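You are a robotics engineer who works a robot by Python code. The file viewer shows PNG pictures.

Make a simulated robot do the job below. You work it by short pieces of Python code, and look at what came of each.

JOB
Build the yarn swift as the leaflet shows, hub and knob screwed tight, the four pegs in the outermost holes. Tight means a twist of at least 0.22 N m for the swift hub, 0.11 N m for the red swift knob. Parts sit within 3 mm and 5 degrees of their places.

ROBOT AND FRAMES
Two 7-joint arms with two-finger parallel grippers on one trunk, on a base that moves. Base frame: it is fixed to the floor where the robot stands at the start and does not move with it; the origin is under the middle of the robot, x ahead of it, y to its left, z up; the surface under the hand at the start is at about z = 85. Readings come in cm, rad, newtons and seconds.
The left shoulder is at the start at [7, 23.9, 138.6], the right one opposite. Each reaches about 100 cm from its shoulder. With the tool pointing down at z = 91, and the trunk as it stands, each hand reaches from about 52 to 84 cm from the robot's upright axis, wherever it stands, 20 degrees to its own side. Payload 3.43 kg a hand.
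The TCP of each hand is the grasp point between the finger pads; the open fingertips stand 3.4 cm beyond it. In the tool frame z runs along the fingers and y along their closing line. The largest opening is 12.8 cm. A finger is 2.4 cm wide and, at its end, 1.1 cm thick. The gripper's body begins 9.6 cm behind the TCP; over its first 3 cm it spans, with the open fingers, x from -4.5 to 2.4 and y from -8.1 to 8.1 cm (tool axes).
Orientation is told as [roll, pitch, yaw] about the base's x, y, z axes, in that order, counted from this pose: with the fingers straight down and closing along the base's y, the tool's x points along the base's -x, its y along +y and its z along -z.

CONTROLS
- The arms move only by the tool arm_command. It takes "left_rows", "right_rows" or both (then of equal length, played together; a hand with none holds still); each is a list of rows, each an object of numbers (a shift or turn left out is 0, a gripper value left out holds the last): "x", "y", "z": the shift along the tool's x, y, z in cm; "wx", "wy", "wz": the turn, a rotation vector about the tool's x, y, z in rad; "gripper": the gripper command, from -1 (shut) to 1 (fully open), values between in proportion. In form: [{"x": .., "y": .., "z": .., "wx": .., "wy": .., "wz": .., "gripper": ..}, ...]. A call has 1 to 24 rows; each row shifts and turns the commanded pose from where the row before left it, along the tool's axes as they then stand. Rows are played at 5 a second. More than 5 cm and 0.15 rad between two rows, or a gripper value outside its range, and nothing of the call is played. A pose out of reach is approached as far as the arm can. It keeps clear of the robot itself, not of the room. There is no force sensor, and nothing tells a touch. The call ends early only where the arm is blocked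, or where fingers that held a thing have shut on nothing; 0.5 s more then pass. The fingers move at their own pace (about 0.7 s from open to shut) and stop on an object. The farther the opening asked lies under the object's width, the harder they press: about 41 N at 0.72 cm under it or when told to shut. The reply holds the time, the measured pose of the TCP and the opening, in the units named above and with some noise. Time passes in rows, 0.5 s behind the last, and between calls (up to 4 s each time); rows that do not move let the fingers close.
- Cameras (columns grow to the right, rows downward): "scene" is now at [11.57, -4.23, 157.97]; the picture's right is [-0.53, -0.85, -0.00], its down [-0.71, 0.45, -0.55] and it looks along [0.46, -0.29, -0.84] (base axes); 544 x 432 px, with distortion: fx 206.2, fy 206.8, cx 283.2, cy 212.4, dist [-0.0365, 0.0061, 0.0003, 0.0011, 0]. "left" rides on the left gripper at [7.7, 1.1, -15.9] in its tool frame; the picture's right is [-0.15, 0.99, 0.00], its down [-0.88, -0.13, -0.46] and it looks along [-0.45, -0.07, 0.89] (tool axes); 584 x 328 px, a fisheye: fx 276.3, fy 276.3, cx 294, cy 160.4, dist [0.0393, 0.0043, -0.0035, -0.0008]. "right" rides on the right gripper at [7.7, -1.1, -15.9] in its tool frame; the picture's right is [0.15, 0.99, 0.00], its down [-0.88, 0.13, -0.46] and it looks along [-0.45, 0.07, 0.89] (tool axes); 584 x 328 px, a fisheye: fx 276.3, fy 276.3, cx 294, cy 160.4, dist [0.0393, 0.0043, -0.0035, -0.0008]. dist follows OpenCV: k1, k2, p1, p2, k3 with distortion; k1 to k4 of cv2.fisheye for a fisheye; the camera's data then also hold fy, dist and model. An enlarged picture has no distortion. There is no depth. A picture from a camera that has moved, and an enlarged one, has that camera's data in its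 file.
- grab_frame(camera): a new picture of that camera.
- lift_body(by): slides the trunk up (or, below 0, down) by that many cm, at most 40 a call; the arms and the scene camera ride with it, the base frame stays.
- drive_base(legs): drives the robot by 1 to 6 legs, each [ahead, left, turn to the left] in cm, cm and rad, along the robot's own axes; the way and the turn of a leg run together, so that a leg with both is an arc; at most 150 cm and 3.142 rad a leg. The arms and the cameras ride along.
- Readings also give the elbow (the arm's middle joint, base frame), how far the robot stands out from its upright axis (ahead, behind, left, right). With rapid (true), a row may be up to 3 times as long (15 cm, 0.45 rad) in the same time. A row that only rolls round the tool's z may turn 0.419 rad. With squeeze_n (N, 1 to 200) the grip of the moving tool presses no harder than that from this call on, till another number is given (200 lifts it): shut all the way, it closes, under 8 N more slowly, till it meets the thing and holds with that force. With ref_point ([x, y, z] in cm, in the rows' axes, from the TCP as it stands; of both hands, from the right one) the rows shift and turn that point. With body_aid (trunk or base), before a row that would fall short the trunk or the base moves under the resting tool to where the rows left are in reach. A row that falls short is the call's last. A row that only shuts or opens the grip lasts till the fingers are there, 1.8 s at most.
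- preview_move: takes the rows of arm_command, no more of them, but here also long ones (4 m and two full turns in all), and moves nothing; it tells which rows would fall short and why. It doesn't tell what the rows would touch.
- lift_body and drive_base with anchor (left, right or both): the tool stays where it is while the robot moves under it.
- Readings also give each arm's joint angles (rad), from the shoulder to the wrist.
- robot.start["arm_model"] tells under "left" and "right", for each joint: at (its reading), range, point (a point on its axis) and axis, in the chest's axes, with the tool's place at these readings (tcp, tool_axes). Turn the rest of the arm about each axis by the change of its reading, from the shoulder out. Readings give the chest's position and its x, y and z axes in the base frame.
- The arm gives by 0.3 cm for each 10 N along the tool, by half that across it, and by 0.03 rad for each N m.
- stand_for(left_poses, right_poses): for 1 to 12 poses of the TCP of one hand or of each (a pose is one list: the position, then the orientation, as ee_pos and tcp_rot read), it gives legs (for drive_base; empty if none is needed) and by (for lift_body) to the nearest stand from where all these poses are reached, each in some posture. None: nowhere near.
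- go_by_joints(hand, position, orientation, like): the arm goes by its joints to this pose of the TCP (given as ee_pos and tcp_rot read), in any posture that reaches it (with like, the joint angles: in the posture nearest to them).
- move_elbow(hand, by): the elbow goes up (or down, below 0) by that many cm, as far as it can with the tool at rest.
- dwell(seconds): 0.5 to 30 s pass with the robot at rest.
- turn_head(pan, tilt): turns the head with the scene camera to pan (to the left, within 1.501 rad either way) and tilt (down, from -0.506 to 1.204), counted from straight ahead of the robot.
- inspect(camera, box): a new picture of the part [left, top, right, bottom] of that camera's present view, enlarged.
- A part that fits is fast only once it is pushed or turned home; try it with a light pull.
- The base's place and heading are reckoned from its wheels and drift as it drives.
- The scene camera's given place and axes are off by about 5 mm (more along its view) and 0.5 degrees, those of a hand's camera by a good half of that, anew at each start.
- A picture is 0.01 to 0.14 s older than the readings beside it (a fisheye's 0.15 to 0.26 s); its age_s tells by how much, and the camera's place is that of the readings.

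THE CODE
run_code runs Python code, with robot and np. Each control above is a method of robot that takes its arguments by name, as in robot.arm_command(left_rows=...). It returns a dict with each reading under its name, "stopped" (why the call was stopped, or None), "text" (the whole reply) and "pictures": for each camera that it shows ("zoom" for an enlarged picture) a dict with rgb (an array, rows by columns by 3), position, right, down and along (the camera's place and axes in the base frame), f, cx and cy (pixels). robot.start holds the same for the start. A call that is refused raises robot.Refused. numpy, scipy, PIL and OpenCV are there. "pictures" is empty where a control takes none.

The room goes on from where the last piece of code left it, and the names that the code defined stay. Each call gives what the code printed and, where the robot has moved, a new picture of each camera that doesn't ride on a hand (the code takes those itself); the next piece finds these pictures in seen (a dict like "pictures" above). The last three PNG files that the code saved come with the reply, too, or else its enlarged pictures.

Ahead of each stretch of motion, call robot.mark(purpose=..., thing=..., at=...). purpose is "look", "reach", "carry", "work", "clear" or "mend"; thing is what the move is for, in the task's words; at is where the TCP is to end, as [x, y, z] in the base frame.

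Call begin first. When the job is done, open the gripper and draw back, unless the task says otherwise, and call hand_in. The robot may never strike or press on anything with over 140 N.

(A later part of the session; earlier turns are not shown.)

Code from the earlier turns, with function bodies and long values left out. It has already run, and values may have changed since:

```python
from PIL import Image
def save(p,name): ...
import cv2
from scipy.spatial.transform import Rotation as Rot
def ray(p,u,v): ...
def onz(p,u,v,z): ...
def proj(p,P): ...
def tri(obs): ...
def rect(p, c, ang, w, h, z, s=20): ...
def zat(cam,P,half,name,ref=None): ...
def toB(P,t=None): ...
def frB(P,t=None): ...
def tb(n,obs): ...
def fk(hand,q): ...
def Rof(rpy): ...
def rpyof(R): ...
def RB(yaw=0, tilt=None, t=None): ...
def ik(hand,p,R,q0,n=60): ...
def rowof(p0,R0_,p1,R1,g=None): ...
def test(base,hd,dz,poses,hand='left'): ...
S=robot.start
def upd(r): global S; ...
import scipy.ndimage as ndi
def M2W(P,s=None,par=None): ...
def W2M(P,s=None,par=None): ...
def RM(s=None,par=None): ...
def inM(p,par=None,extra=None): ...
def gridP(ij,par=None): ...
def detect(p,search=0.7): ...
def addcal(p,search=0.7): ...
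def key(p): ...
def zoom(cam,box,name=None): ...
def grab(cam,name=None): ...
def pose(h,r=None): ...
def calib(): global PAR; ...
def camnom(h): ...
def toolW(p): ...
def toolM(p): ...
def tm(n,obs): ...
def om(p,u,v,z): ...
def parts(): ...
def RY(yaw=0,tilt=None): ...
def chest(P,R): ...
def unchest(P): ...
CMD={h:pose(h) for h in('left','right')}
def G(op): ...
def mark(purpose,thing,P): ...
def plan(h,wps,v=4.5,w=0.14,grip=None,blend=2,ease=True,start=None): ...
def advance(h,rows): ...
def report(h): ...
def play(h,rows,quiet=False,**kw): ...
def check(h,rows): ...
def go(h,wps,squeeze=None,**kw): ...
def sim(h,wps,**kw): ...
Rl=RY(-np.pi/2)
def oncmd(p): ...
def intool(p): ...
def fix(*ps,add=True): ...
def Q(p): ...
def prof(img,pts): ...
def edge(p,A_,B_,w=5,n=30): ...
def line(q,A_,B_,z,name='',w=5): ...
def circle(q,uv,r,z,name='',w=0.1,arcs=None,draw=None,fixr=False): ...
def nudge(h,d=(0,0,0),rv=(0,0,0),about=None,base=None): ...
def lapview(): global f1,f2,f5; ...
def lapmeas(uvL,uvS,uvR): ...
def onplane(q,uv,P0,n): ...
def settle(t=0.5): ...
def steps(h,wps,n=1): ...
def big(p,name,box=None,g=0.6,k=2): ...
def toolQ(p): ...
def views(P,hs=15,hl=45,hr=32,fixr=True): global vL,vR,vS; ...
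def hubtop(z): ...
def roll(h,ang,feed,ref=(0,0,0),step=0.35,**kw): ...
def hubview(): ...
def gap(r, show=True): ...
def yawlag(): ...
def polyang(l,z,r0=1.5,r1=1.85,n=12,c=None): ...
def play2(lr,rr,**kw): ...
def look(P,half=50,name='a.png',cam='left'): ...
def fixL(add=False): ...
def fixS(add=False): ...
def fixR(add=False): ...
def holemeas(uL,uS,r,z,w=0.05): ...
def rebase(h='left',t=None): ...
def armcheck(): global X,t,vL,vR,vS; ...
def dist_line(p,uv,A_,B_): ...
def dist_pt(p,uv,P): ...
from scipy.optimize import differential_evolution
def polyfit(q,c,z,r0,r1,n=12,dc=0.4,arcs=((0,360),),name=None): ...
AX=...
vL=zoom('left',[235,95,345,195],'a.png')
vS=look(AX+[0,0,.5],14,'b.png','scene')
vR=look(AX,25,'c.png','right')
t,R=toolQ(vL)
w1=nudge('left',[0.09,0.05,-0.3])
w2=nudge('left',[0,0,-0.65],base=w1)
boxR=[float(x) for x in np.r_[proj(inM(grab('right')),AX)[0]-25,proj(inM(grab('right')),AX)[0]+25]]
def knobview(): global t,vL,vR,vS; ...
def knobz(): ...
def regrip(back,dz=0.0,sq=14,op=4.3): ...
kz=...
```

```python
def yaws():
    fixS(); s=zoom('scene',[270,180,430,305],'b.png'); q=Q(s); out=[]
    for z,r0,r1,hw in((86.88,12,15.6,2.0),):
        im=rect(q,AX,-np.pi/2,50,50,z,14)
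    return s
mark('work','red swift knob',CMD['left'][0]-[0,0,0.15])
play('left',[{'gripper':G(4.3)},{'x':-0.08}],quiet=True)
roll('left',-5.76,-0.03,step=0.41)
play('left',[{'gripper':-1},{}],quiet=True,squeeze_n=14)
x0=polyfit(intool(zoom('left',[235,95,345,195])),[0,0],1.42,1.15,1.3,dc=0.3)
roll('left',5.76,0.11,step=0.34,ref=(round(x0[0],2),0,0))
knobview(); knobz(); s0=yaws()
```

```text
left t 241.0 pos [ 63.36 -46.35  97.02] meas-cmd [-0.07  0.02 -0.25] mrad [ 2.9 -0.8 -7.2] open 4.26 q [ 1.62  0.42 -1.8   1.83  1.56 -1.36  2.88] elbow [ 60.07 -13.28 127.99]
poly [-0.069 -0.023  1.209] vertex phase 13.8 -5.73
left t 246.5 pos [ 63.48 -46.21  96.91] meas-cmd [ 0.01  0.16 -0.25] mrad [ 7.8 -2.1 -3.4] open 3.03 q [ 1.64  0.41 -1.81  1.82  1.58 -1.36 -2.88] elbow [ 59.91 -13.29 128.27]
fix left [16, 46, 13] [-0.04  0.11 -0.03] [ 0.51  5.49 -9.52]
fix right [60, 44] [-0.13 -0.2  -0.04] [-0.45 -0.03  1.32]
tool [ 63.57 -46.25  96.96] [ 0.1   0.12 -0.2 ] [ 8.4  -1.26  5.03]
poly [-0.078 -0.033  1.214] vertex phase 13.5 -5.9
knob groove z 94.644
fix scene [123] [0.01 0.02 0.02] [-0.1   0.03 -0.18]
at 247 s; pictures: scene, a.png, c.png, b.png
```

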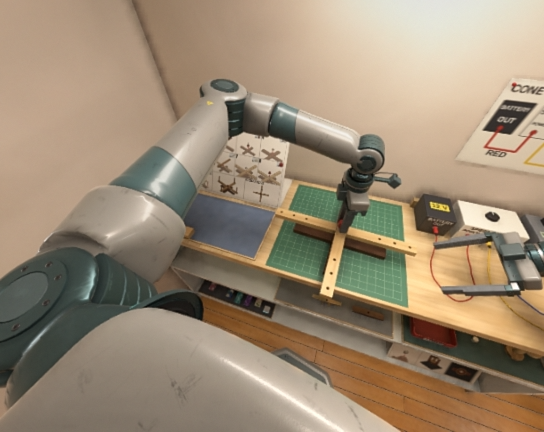

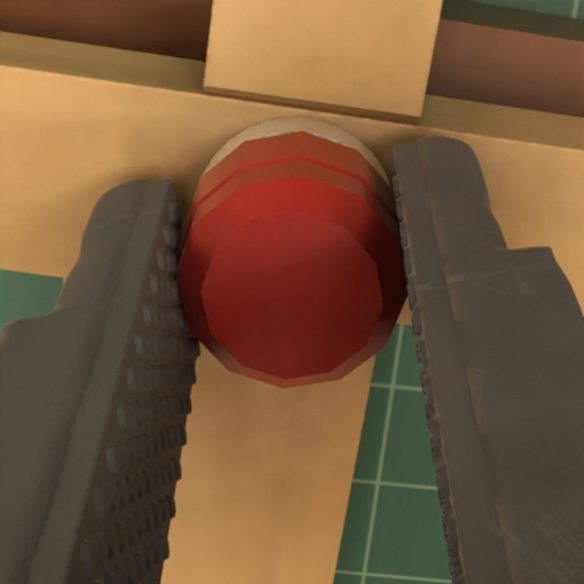

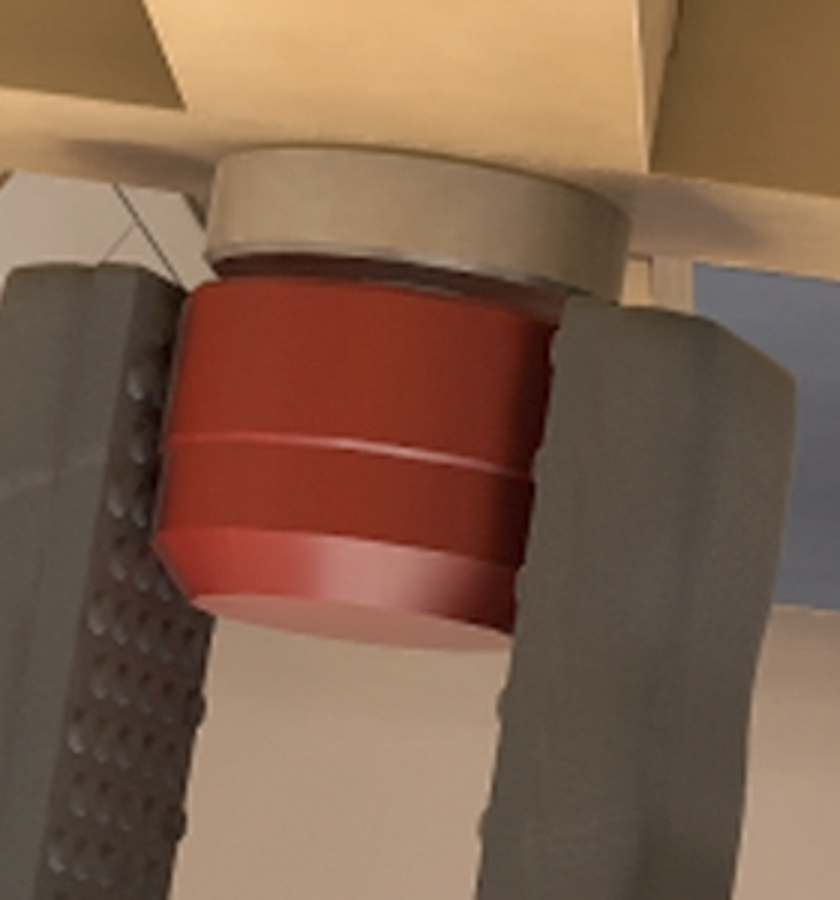

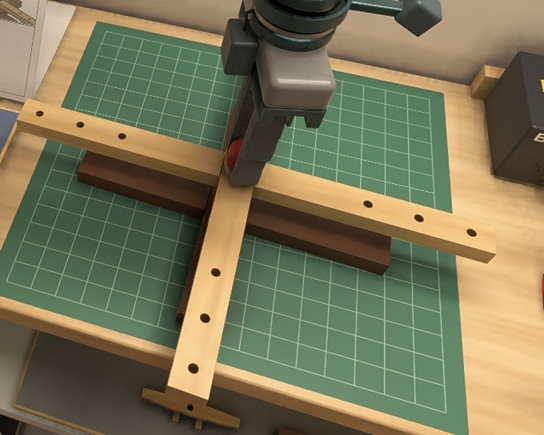

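```python
mark('work','red swift knob',CMD['left'][0]-[0,0,0.3])
regrip(4.189,-0.1,sq=16)
def footyaw():
    fixS(); s=zoom('scene',[270,180,430,305],'b.png'); q=Q(s); out=[]
    for z,hw,rs in((86.88,2.0,(8,15)),(92.47,1.6,(8,22))):
        P=[]
        for sg in(1,-1):
            A_,B_=[proj(q,[CEN[0]-hw-np.sin(YAW[len(out)])*sg*r,CEN[1]+sg*r,z if z>90 else 84.9])[0] for r in rs]
            a,b=edge(q,A_,B_,5); P+= [onz(q,*a,z if z>90 else 84.9),onz(q,*b,z if z>90 else 84.9)]
        P=np.array(P); out.append(-np.polyfit(P[:,1],P[:,0],1)[0])
    YAW[:]=out; print('yaw foot, arms (deg)',np.degrees(out))
CEN=np.array([63.55,-46.3]); YAW=[-0.035,-0.035]
play('left',[{'z':0.11},{'z':0.11}])
x0=knobview(); footyaw(); tot=0; ya0=YAW[0]
for ang in(1.85,0.4,0.4,0.4,0.4,0.4):
    roll('left',ang,0.02*ang,step=0.18 if ang>1 else 0.1); tot+=ang
    x=knobview(); knobz(); footyaw()
    if abs(np.degrees(x[3]-x0[3]))>4 or abs(YAW[0]-ya0)>0.03 or S['stopped']: break
print(tot)
```

```text
left t 250.2 pos [ 63.49 -46.33  96.98] meas-cmd [ 0.02  0.04 -0.28] mrad [ 1.  -0.3 -4.2] open 4.35 q [ 1.67  0.41 -1.84  1.83  1.6  -1.33  1.3 ] elbow [ 59.78 -13.54 128.8 ]
left t 251.9 pos [ 63.49 -46.35  96.99] meas-cmd [ 0.02  0.02 -0.05] mrad [ 4.   3.  -4.2] open 3.12 q [ 1.67  0.41 -1.83  1.82  1.6  -1.33  1.3 ] elbow [ 59.92 -13.35 128.57]
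fix left [35, 28, 8] [-0.03 -0.04 -0.14] [-0.21  0.99 -0.39]
fix right [64, 44] [-0.16 -0.21 -0.02] [-0.89  0.37  1.56]
tool [ 63.47 -46.19  97.05] [0.   0.18 0.01] [ 4.42 -0.15 -3.97]
poly [-0.144 -0.016  1.204] vertex phase 13.7 -6.05
fix scene [119] [0.02 0.   0.03] [-0.19 -0.09 -0.24]
yaw foot, arms (deg) [-3.11 -2.35]
left t 254.8 pos [ 63.52 -46.34  96.97] meas-cmd [ 0.05  0.03 -0.03] mrad [ 8.5 -5.2  2.8] open 3.12 q [ 1.65  0.41 -1.81  1.82  1.58 -1.35 -0.54] elbow [ 60.06 -13.3  127.98]
fix left [49, 21, 13] [-0.07 -0.04 -0.13] [  0.08   4.97 -12.05]
fix right [64, 44] [-0.13 -0.17 -0.01] [-0.7   0.38  1.21]
tool [ 63.66 -46.16  97.01] [0.19 0.21 0.01] [ 4.99 -3.01 14.43]
poly [-0.138 -0.009  1.202] vertex phase 14.5 -6.32
knob groove z 94.600
fix scene [122] [0.   0.01 0.02] [-0.15 -0.   -0.28]
yaw foot, arms (deg) [-3.11 -2.35]
left t 256.5 pos [ 63.59 -46.39  96.88] meas-cmd [ 0.12 -0.02 -0.12] mrad [ 0.2  1.4 -4.2] open 3.02 q [ 1.64  0.41 -1.81  1.82  1.58 -1.35 -0.95] elbow [ 59.84 -13.18 127.79]
fix left [48, 22, 11] [ 0.03 -0.09 -0.13] [ 2.55  1.   -1.54]
fix right [64, 44] [-0.12 -0.18 -0.02] [-0.82  0.44  1.19]
tool [ 63.59 -46.28  96.95] [ 0.12  0.09 -0.04] [ 2.04  1.56 -2.27]
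poly [-0.004 -0.019  1.203] vertex phase 28.4 -6.32
knob groove z 94.604
fix scene [119] [0.01 0.01 0.01] [-0.1   0.04 -0.29]
yaw foot, arms (deg) [-3.11 -2.29]
2.25
at 257 s; pictures: scene, a.png, c.png, b.png
```

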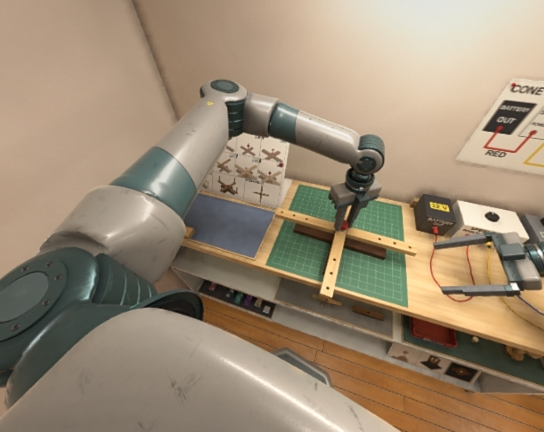

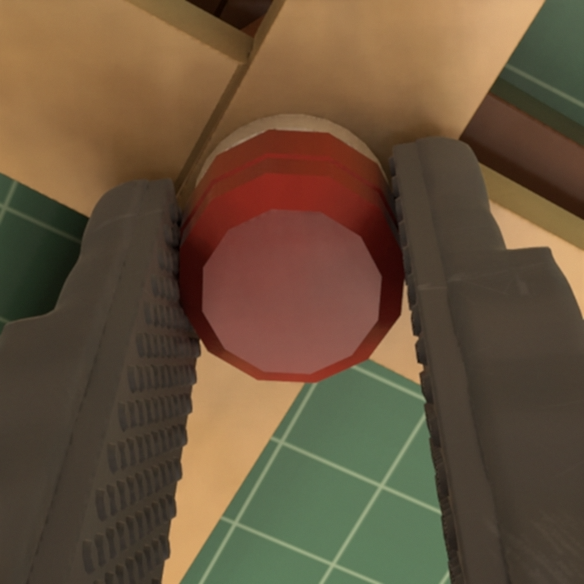

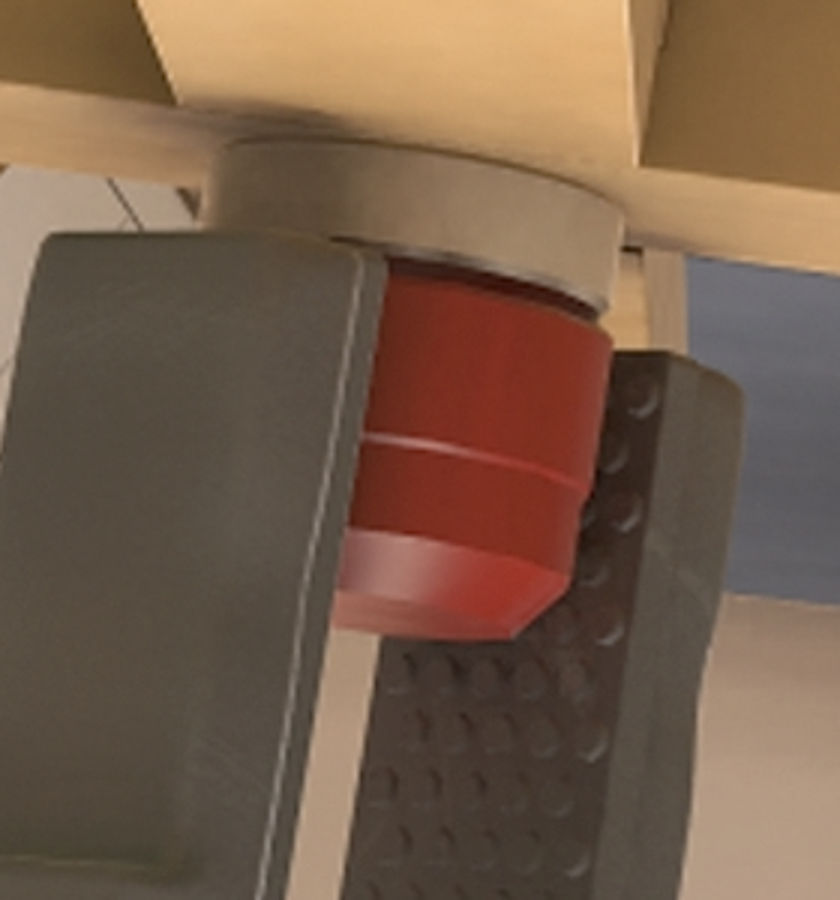

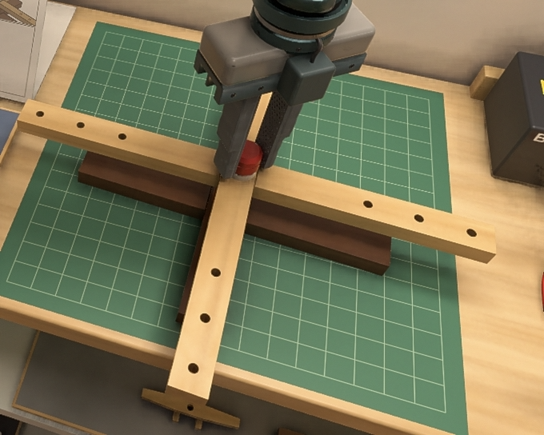

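```python
mark('work','red swift knob',CMD['left'][0])
regrip(0.272,-0.1,sq=25)
play('left',[{'z':0.1},{'z':0.1},{}])
x0=knobview(); footyaw()
roll('left',0.2,0,step=0.06)
x=knobview(); settle(); report('left'); x=knobview(); footyaw()
```

```text
left t 258.1 pos [ 63.53 -46.29  96.88] meas-cmd [ 0.06  0.08 -0.22] mrad [ 6.   4.2 -8.2] open 4.31 q [ 1.65  0.41 -1.82  1.82  1.59 -1.35 -0.68] elbow [ 60.07 -13.5  128.14]
left t 259.8 pos [ 63.5  -46.26  96.9 ] meas-cmd [0.03 0.11 0.  ] mrad [-0.3  2.8 -7.2] open 3.08 q [ 1.65  0.42 -1.81  1.82  1.58 -1.34 -0.68] elbow [ 59.98 -13.33 128.5 ]
fix left [50, 21, 13] [-0.06 -0.06 -0.11] [ 0.09 -0.34 -1.54]
fix right [64, 44] [-0.12 -0.19 -0.02] [-0.73  0.22  1.53]
tool [ 63.57 -46.24  97.  ] [0.1  0.13 0.11] [-0.47  3.6  -4.98]
poly [-0.008 -0.02   1.208] vertex phase 11.8 -6.32
fix scene [122] [-0.    0.01  0.02] [-0.12  0.11 -0.22]
yaw foot, arms (deg) [-3.11 -2.29]
left t 261.2 pos [ 63.5  -46.25  96.89] meas-cmd [ 0.03  0.12 -0.01] mrad [1.5 1.3 5.8] open 3.08 q [ 1.64  0.42 -1.81  1.82  1.58 -1.35 -0.87] elbow [ 59.69 -13.1  127.96]
fix left [49, 22, 11] [ 0.03 -0.13 -0.11] [  0.16   3.45 -13.46]
fix right [64, 43] [-0.13 -0.17  0.  ] [-0.69  0.47  1.22]
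tool [ 63.56 -46.25  97.  ] [0.09 0.12 0.1 ] [ 1.98  2.7  18.34]
poly [-0.011 -0.03   1.213] vertex phase 14.2 -6.32
left t 261.7 pos [ 63.5  -46.25  96.89] meas-cmd [ 0.03  0.12 -0.01] mrad [1.5 1.3 3.8] open 3.07 q [ 1.64  0.42 -1.81  1.82  1.58 -1.35 -0.87] elbow [ 60.33 -13.22 128.16]
fix left [49, 22, 12] [ 0.09 -0.13 -0.11] [ 0.67 -1.18 -1.26]
fix right [64, 44] [-0.13 -0.18 -0.02] [-0.77  0.37  1.24]
tool [ 63.57 -46.23  96.99] [0.1  0.14 0.09] [0.8  1.26 3.69]
poly [-0.032 -0.02   1.201] vertex phase 11.5 -6.32
fix scene [117] [-0.    0.01  0.01] [-0.06  0.03 -0.29]
yaw foot, arms (deg) [-3.12 -2.28]
at 262 s; pictures: scene, a.png, c.png, b.png
```

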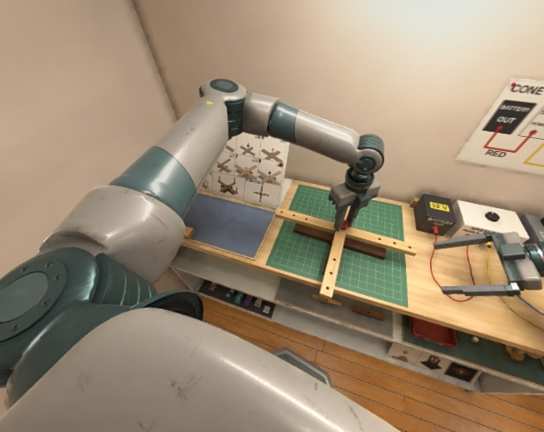

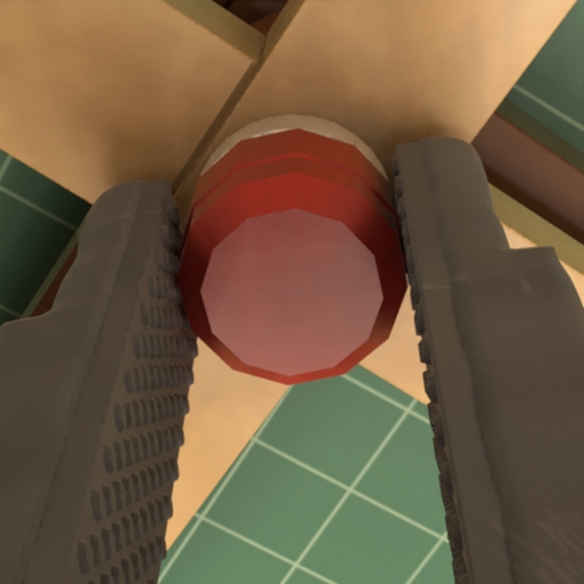

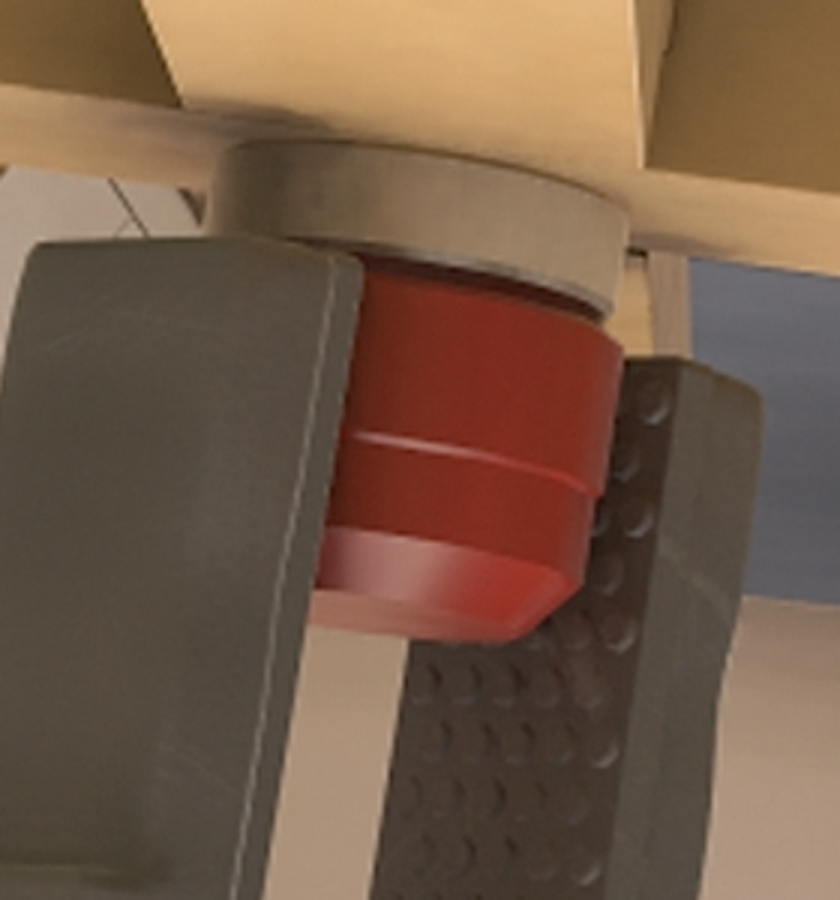

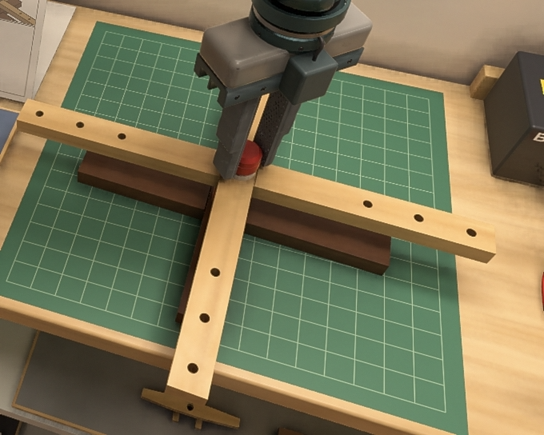

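```python
mark('clear','red swift knob',t+[0,0,5])
play('left',[{'gripper':G(4.4)}])
CMD['left']=(t,Rot.from_rotvec([0.001,0.002,-0.005]).as_matrix()@CMD['left'][1])
PEGS=[np.array([49.33,13.55+4.42*i,97.95]) for i in range(4)]
p=CMD['left'][0]; pg=PEGS[0]
mark('reach','peg 1',[pg[0],pg[1],94.9])
go('left',[(p+[0,0,4],None),([58,-25,103],RY(-2.0)),(pg+[0,-3,6],Rl),(pg+[0,0,4.3],Rl)],v=4,grip=G(4.0)); settle()
pl=look(pg,55,'a.png'); fixS(); fixR()
aS=zoom('scene',[270,180,430,305],'b.png'); aR=look([63.5,-46.5,92],32,'c.png','right')
```

```text
left t 262.5 pos [ 63.45 -46.26  96.56] meas-cmd [-0.02  0.11 -0.34] mrad [ 4.4  1.  -4.2] open 4.34 q [ 1.64  0.41 -1.81  1.82  1.57 -1.35 -0.87] elbow [ 60.03 -13.6  127.86]
left t 267.4 pos [ 49.4   13.49 101.88] meas-cmd [ 0.07 -0.06 -0.37] mrad [2.  1.  0.6] open 3.99 q [ 1.84  1.86 -1.79  2.05  1.52 -1.65 -1.19] elbow [ 16.69  22.62 123.28]
fix scene [132] [0.01 0.01 0.01] [-0.14  0.04 -0.23]
fix right [53, 29] [-0.02 -0.12 -0.07] [1.98 1.79 0.2 ]
at 268 s; pictures: scene, a.png, b.png, c.png
```

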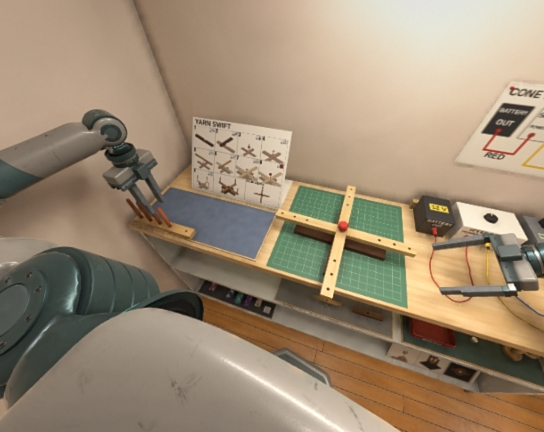

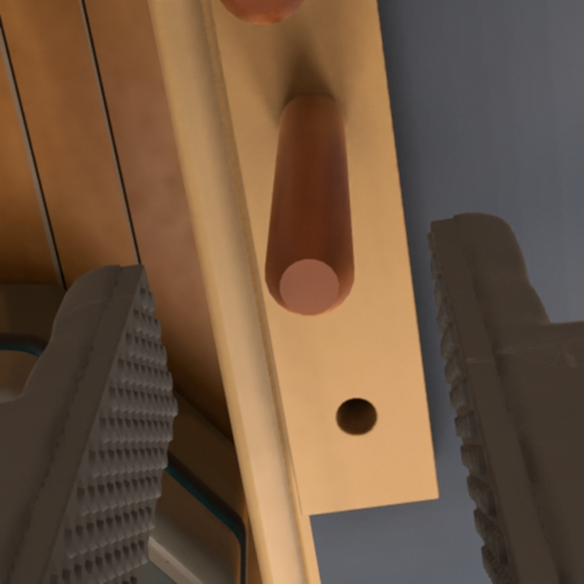

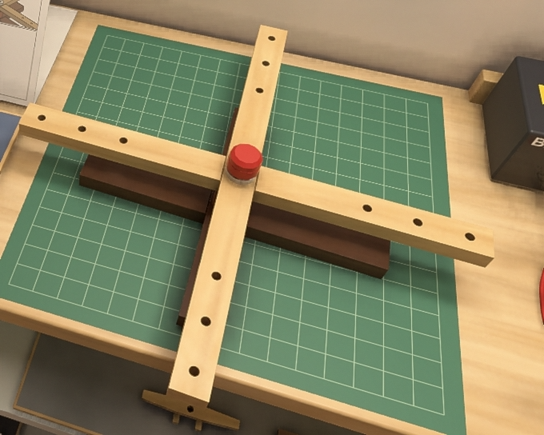

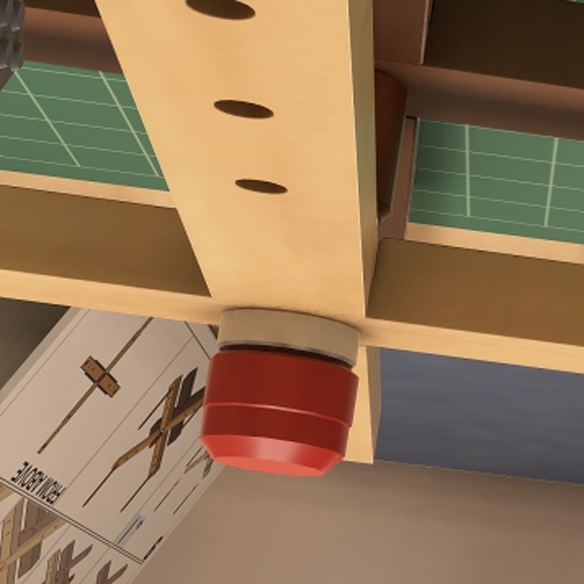

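```python
ZA=92.47
HOLE={}
for nm,u in dict(right=(469,236),far=(271,38),left=(41,118),near=(194,371)).items():
    P=om(aS,*u,ZA); z_=look(P,14,None,'scene'); HOLE[nm],_=circle(Q(z_),proj(Q(z_),P)[0],0.43,ZA,nm,w=0.15)
def pickpeg(i,Rg,pl):
    rebase('left',(pose('left')[0]+toolM(pl)[0])/2)
    q=oncmd(pl); im=pl['rgb'].copy()
    c,_=circle(q,PLUV,0.39,97.95,'peg top',w=0.06,draw=im); print(c-CMD['left'][0])
    g=np.array([c[0],c[1],94.9]); assert np.linalg.norm(g[:2]-CMD['left'][0][:2])<0.7
    mark('reach','peg %d'%(i+1),g)
    rows,_=plan('left',[(g+[0,0,4],Rg),(g,Rg)],v=2,grip=G(2.8))
    play('left',rows+[{},{'gripper':-1},{}],squeeze_n=30)
    return g
PLUV=(309,287)
g=pickpeg(0,Rl,pl)
tgt=HOLE['right']+[0.25,0.1,(94.9-87.8)+2.0+0.7]
mark('carry','peg 1',HOLE['right']+[0,0,7.1])
go('left',[(g+[0,0,3],Rl)],v=1.2)
go('left',[(g+[0,0,5],Rl),([52,2,107],Rl),([56,-15,108],Rl),(tgt+[-0.5,4,5.5],Rl),(tgt+[0,0,2],Rl),(tgt,Rl)],v=4,blend=1.5); settle()
def pegview(H):
    global vL,vS,vR,t,Rt
    fixL(); fixS(); fixR()
    vL=look(H+[0,0,1],30,'a.png'); vS=look(H+[0,0,1],14,'b.png','scene'); vR=look(H+[0,0,1],30,'c.png','right')
    t,Rt=toolQ(vL); print('tool',t,t-CMD['left'][0],Rot.from_matrix(Rt@CMD['left'][1].T).as_rotvec()*1000)
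pegview(HOLE['right'])
```

```text
right [ 62.655 -67.198  92.47 ] dia 0.855 med res 0.003 px [274.8 220.2]
far [ 84.445 -47.115  92.47 ] dia 0.848 med res 0.004 px [273.3 218.5]
left [ 64.346 -25.259  92.47 ] dia 0.853 med res 0.004 px [274.9 215.7]
near [ 42.518 -45.335  92.47 ] dia 0.860 med res 0.004 px [270.8 218. ]
peg top [49.59  13.717 97.95 ] dia 0.887 med res 0.003 px [309.  287.2]
[ 0.18  0.23 -3.96]
left t 270.8 pos [49.49 13.44 94.66] meas-cmd [-0.1  -0.28 -0.24] mrad [ 2.  -5.  -0.4] open 1.29 q [ 1.83  1.86 -1.99  2.03  1.42 -1.44 -1.19] elbow [ 16.99  22.42 123.01]
left t 272.2 pos [49.43 13.61 97.91] meas-cmd [-0.16 -0.11  0.01] mrad [ 1.  -2.   0.6] open 1.29 q [ 1.83  1.86 -1.9   2.04  1.47 -1.53 -1.2 ] elbow [ 16.16  22.53 123.13]
left t 278.4 pos [ 62.87 -66.98 102.43] meas-cmd [-0.03  0.12  0.16] mrad [ 3.  -2.   0.6] open 1.29 q [ 1.69 -0.06 -1.75  1.33  1.72 -1.42 -0.02] elbow [ 58.21 -33.75 130.69]
fix left [25, 13, 27] [ 0.08 -0.04 -0.07] [ 0.88  0.62 -0.57]
fix scene [132] [0.   0.01 0.01] [-0.13 -0.   -0.27]
fix right [64, 42] [-0.12 -0.01 -0.06] [0.35 1.8  1.17]
tool [ 62.95 -66.87 102.43] [0.04 0.23 0.16] [ 2.93 -2.16  0.49]
at 279 s; pictures: scene, a.png, b.png, c.png
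```

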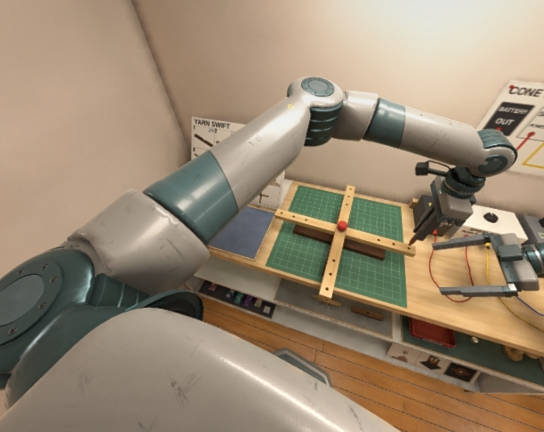

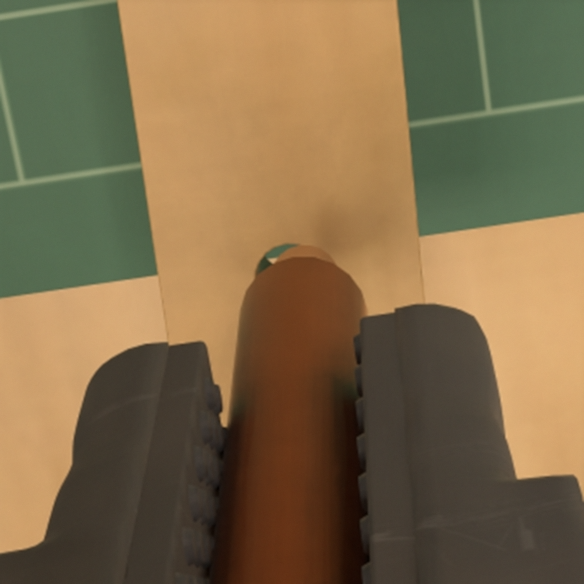

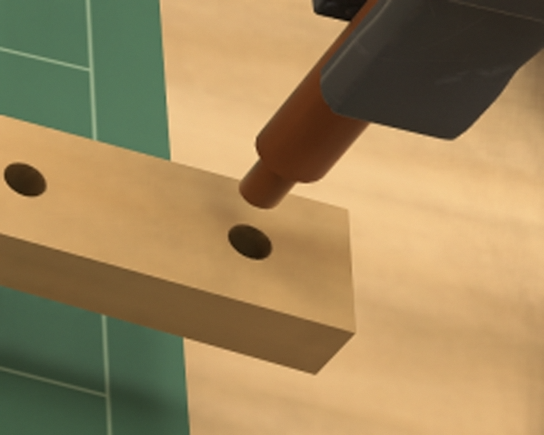

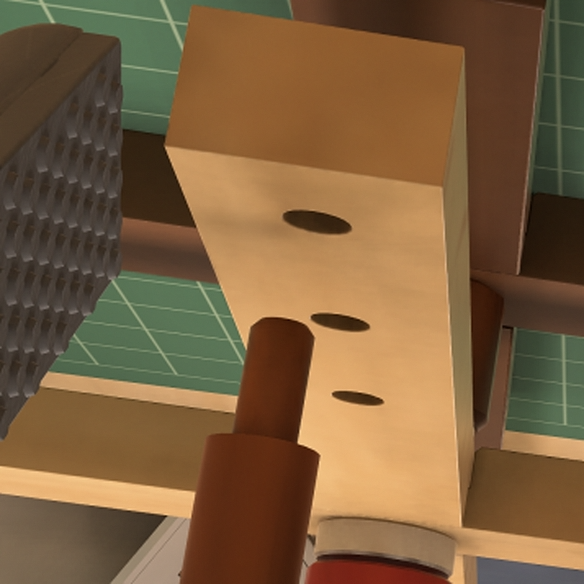

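```python
def pegcontour(q,x,hmax=3.0,rb=0.7,rt=0.4,L=1.43):
    c=np.array(x[:3]); d=np.array([x[3],x[4],1.]); d/=np.linalg.norm(d)
    v=q['position']-c; e1=v-d*(v@d); D=np.linalg.norm(e1); e1/=D; e2=np.cross(d,e1); hid=np.sqrt(rb**2-rt**2)*(v@d)/D
    P=[];T=[]
    for r,hs in((rb,np.linspace(0.1,hmax,16)),(rt,np.linspace(-L+0.05,-hid-0.1,8) if hid<L-0.2 else [])):
        al=np.arccos(r/D)
        for sg in(1,-1):
            for h in hs: P.append(c+h*d+r*(np.cos(al)*e1+sg*np.sin(al)*e2)); T.append(d)
    for r,h,th in((rb,0,np.r_[np.linspace(-1.3,-0.65,6),np.linspace(0.65,1.3,6),np.linspace(-.5,.5,5)]),(rt,-L,np.linspace(-0.9,0.9,12))):
        for a in th: P.append(c+h*d+r*(np.cos(a)*e1+np.sin(a)*e2)); T.append(-np.sin(a)*e1+np.cos(a)*e2)
    P=np.array(P); uv=proj(q,P); tg=proj(q,P+0.01*np.array(T))-uv; tg/=np.linalg.norm(tg,axis=1)[:,None]
    return uv,np.c_[-tg[:,1],tg[:,0]]
def pegfit(pics,c0,hmax,span=(0.4,0.4,0.4),tilt=0.015):
    qs=[Q(p) for p in pics]; gs=[]
    for p in pics:
        img=cv2.GaussianBlur(p['rgb'].astype(np.float32),(0,0),1.3)
        gs.append(np.concatenate([cv2.Sobel(img,cv2.CV_32F,1,0),cv2.Sobel(img,cv2.CV_32F,0,1)],2))
    def score(x):
        s=0
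        for q,g,hm in zip(qs,gs,hmax):
            uv,n=pegcontour(q,x,hm); uv=uv.astype(np.float32); G_=cv2.remap(g[...,:3],uv[None,:,0],uv[None,:,1],cv2.INTER_LINEAR)[0]*n[:,:1]+cv2.remap(g[...,3:],uv[None,:,0],uv[None,:,1],cv2.INTER_LINEAR)[0]*n[:,1:]
            s+=np.sqrt(np.linalg.norm(G_,axis=1)).mean()
        return -s
    gs=[g for g in gs]; gs2=[(np.ascontiguousarray(g[...,:3]),np.ascontiguousarray(g[...,3:])) for g in gs]
    def score(x):
        s=0
        for q,(gx,gy),hm in zip(qs,gs2,hmax):
            uv,n=pegcontour(q,x,hm); m=np.ascontiguousarray(uv[None].astype(np.float32))
            G_=cv2.remap(gx,m,None,cv2.INTER_LINEAR)[0]*n[:,:1]+cv2.remap(gy,m,None,cv2.INTER_LINEAR)[0]*n[:,1:]
            s+=np.sqrt(np.linalg.norm(G_,axis=1)).mean()
        return -s
    s=differential_evolution(score,[(c0[k]-span[k],c0[k]+span[k]) for k in range(3)]+[(-tilt,tilt)]*2,seed=0,tol=2e-3,popsize=14,maxiter=70,polish=False)
    ims=[]
    for p,q,hm in zip(pics,qs,hmax):
        im=cv2.resize(p['rgb'],None,fx=2,fy=2,interpolation=cv2.INTER_CUBIC); uv,_=pegcontour(q,s.x,hm)
        for u,v in uv: cv2.circle(im,(int(round(2*u+.5)),int(round(2*v+.5))),1,(0,255,255),-1)
        u,v=(2*proj(q,s.x[:3]-[0,0,0.6])[0]).astype(int); ims.append(np.array(Image.fromarray(im).crop((u-200,v-260,u+200,v+260))))
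    Image.fromarray(np.hstack(ims)).save('a.png')
    tip=s.x[:3]-1.5*np.array([s.x[3],s.x[4],1])
    with np.printoptions(precision=3): print('peg',s.x,'tip',tip,'score',round(s.fun,2),'in tool',Rt.T@(tip-t))
    return tip,s.x
tip,x=pegfit([vL,vS,vR],t+Rt@[0,0,7.1],[2.5,1.6,1.8])
with np.printoptions(precision=3):
    _,u1=circle(Q(vS),(250,242),0.43,ZA,'hole S',w=0.08); _,u2=circle(Q(vR),(317,221),0.43,ZA,'hole R',w=0.08)
    H=tm('hole',[(vS,*u1),(vR,*u2)]); print(H-tip)
    circle(Q(vL),proj(Q(vL),H)[0],0.435,H[2],'hole L',w=0.08,arcs=[(90,170)],fixr=True)
```

```text
peg [ 62.941 -66.845  95.213  -0.001  -0.001] tip [ 62.942 -66.844  93.713] score -37.84 in tool [ 0.003 -0.025  8.715]
hole S [ 62.656 -67.198  92.47 ] dia 0.854 med res 0.005 px [249.5 241.5]
hole R [ 62.688 -67.215  92.47 ] dia 0.854 med res 0.005 px [316.7 221.9]
hole [ 62.68  -67.206  92.459] [0.01, 0.01]
[-0.262 -0.362 -1.254]
hole L [ 62.711 -67.208  92.459] dia 0.870 med res 0.002 px [290.3 278.2]
at 279 s; pictures: a.png
```

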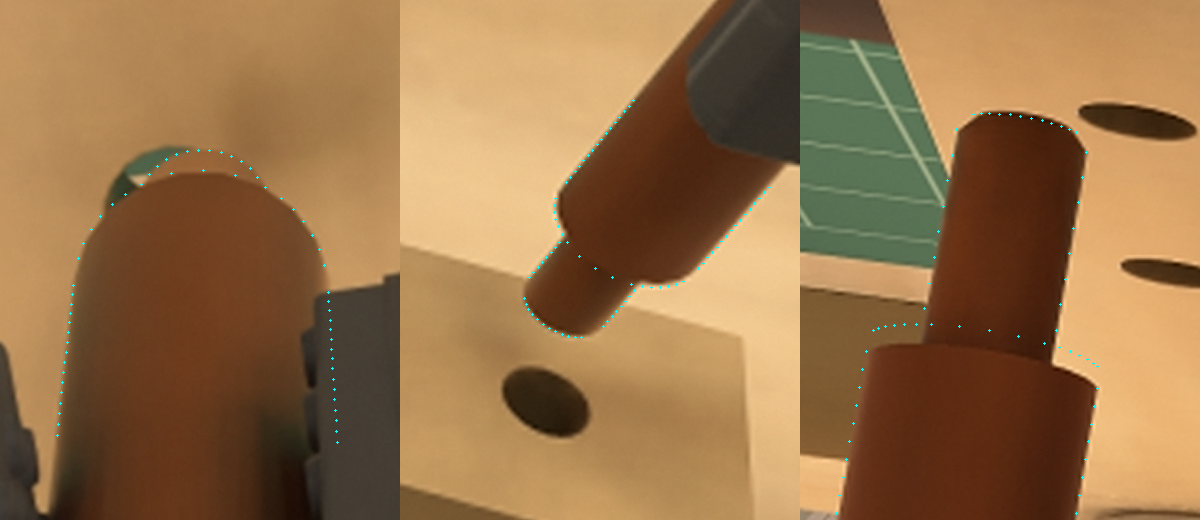

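```python
pegcontour.__defaults__=(3.0,0.7,0.4,1.48)
rebase('left',t)
w1=nudge('left',[-0.26,-0.36,-0.85])
mark('carry','peg 1',H+[0,0,7.1])
play('left',steps('left',[w1],3)+[{},{}])
pegview(H)
tip,x=pegfit([vL,vS,vR],t+Rt@[0,0,7.1],[2.5,1.6,1.8],span=(.15,.15,.15)); print(H-tip)
```

```text
left t 279.9 pos [ 62.66 -67.44 101.34] meas-cmd [-0.03 -0.2  -0.24] mrad [ 1.  -0.  -1.4] open 1.29 q [ 1.67 -0.07 -1.76  1.32  1.71 -1.41 -0.02] elbow [ 58.12 -34.22 130.48]
fix left [27, 12, 25] [ 0.05 -0.04 -0.09] [ 1.2   1.8  -0.37]
fix scene [132] [0.01 0.01 0.01] [-0.14 -0.03 -0.25]
fix right [64, 42] [-0.11 -0.03 -0.06] [0.3  1.81 1.17]
tool [ 62.64 -67.39 101.57] [-0.05 -0.15 -0.01] [ 2.6  -2.31  0.22]
peg [ 62.643 -67.36   94.434  -0.003  -0.01 ] tip [ 62.647 -67.345  92.934] score -35.17 in tool [ 0.018 -0.015  8.637]
[ 0.03  0.14 -0.47]
at 280 s; pictures: scene, b.png, c.png, a.png
```

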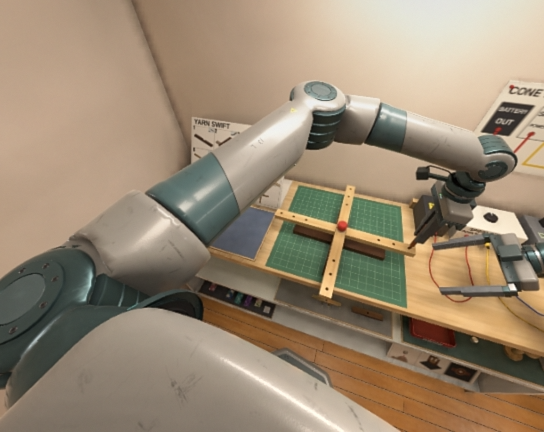

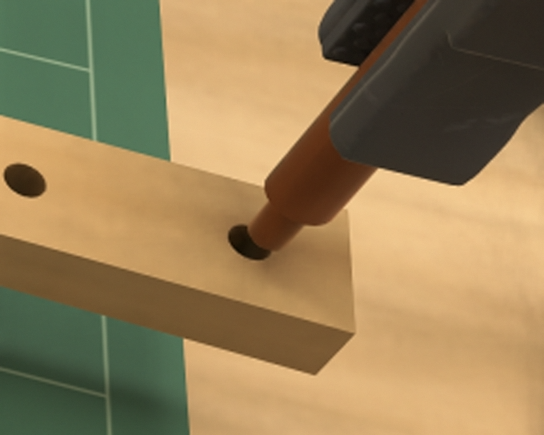

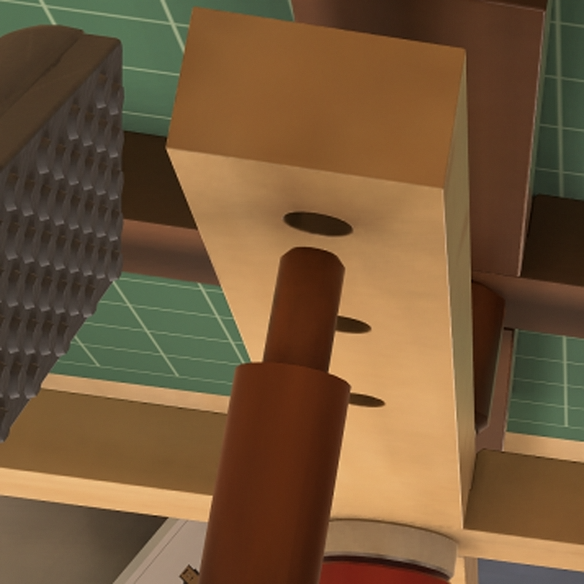

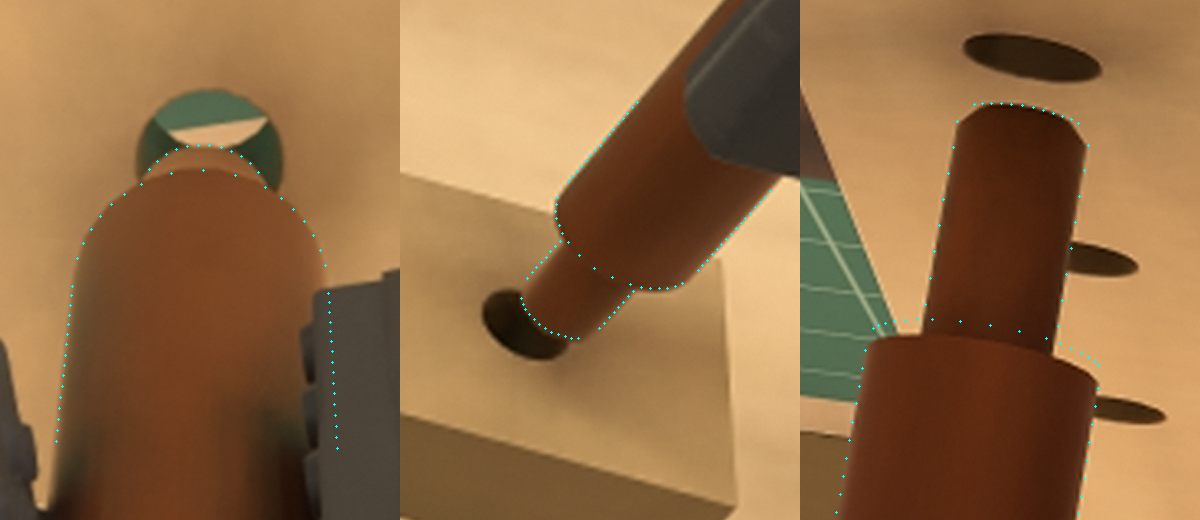

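```python
def where():
    l=zoom('left',[370,20,560,200]); fix(l,zoom('left',[40,40,230,230]),zoom('left',[210,0,380,130]),add=False); return toolQ(l)[0]
def enter(goal,gap,t0):
    """goal: tool xy for a centred peg; gap: tip above the hole now"""
    t1=t0
    for k in range(3):
        e=goal[:2]-t1[:2]; g_=gap+t1[2]-t0[2]; print('err',e,'gap %.2f'%g_)
        if np.linalg.norm(e)<0.065 and g_<0.35: break
        rebase('left',t1); play('left',steps('left',[nudge('left',[e[0],e[1],min(0,0.22-g_)])],2)+[{}],quiet=True); t1=where()
    e=goal[:2]-t1[:2]; g_=gap+t1[2]-t0[2]
    assert np.linalg.norm(e)<0.11,e
    rebase('left',t1); play('left',steps('left',[nudge('left',[0.7*e[0],0.7*e[1],-g_-0.4])],3)+[{}])
goal=t+H-tip; zin=t[2]-(92.9-H[2])
mark('carry','peg 1',H+[0,0,7.1])
enter(goal,92.9-H[2],t)
pegview(H); print('depth',zin-t[2])
```

```text
err [0.03 0.14] gap 0.44
fix left [29, 12, 25] [ 0.06  0.   -0.22] [ 1.42 -0.22  1.  ]
err [0.09 0.1 ] gap 0.28
fix left [28, 13, 25] [ 0.07 -0.09 -0.05] [ 1.15 -0.46 -0.39]
err [0.02 0.03] gap 0.15
left t 282.3 pos [ 62.67 -67.28 100.65] meas-cmd [-0.   -0.03 -0.08] mrad [-0.  -2.  -0.4] open 1.29 q [ 1.66 -0.07 -1.76  1.33  1.7  -1.4  -0.01] elbow [ 58.46 -33.32 129.62]
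fix left [30, 13, 25] [ 0.1   0.06 -0.3 ] [ 2.01  0.94 -0.38]
fix scene [130] [0.   0.01 0.01] [-0.11 -0.01 -0.31]
fix right [63, 42] [-0.11 -0.01 -0.05] [0.3  1.89 1.03]
tool [ 62.68 -67.16 100.85] [0.01 0.1  0.12] [-2.4  -2.21  0.49]
depth 0.27561205681223555
at 282 s; pictures: scene, a.png, b.png, c.png
```

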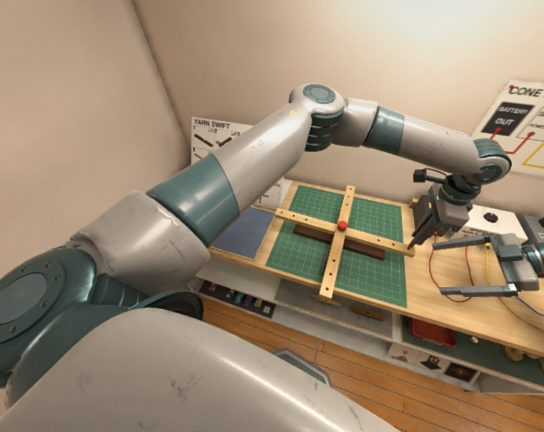

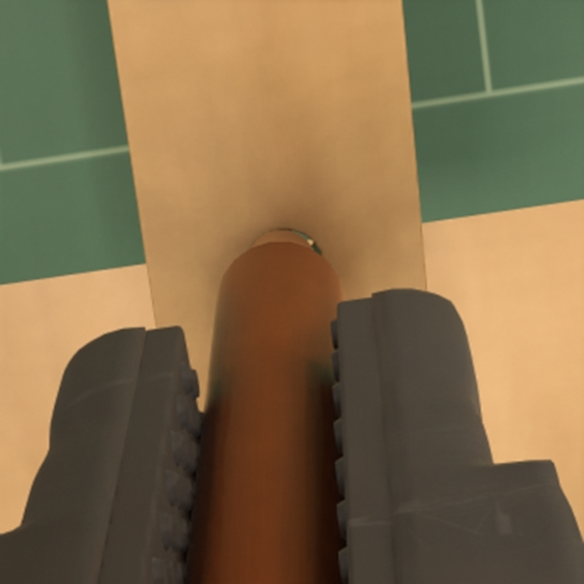

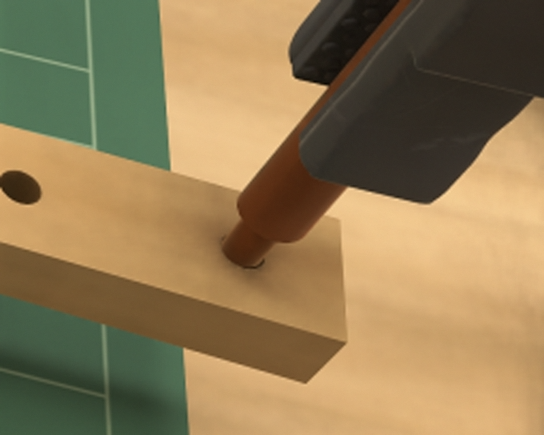

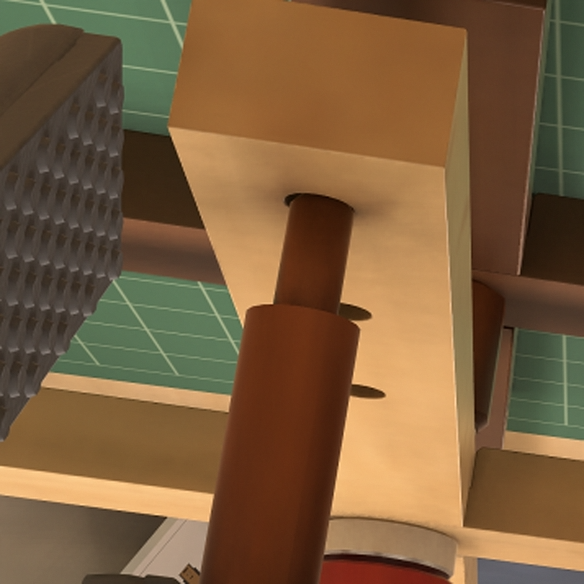

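```python
tip,x=pegfit([vL,vS,vR],t+Rt@[0,0,7.1],[2.5,1.6,1.8],span=(.15,.15,.15),tilt=0.005)
with np.printoptions(precision=3):
    circle(Q(vL),proj(Q(vL),[H[0],H[1],92.2])[0],0.435,92.2,'hole L',w=0.04,arcs=[(20,110)],fixr=True)
    q=Q(vL); line(q,(110,20),(152,315),92.2,'near'); line(q,(403,20),(427,280),92.2,'far')
    tm('corner near',[(vS,347,342),(vR,445,167)]); tm('corner far',[(vS,341,220),(vR,168,127)])
big(vL,'b.png',(215,205,355,305),0.8,7); big(vR,'c.png',(260,165,390,255),0.7,7)
```

```text
peg [ 62.664 -67.176  93.692  -0.002  -0.002] tip [ 62.667 -67.174  92.192] score -31.84 in tool [ 0.006 -0.028  8.662]
hole L [ 62.699 -67.183  92.2  ] dia 0.870 med res 0.006 px [283.3 263.6]
near [ 61.238 -64.17   92.2  ] [ 61.1   -67.567  92.2  ] ang -0.0405
far [ 64.424 -64.65   92.2  ] [ 64.312 -67.627  92.2  ] ang -0.0377
corner near [ 60.993 -69.109  92.176] [0.04, 0.04]
corner far [ 64.161 -69.267  92.19 ] [0.06, 0.06]
at 282 s; pictures: a.png, b.png, c.png
```

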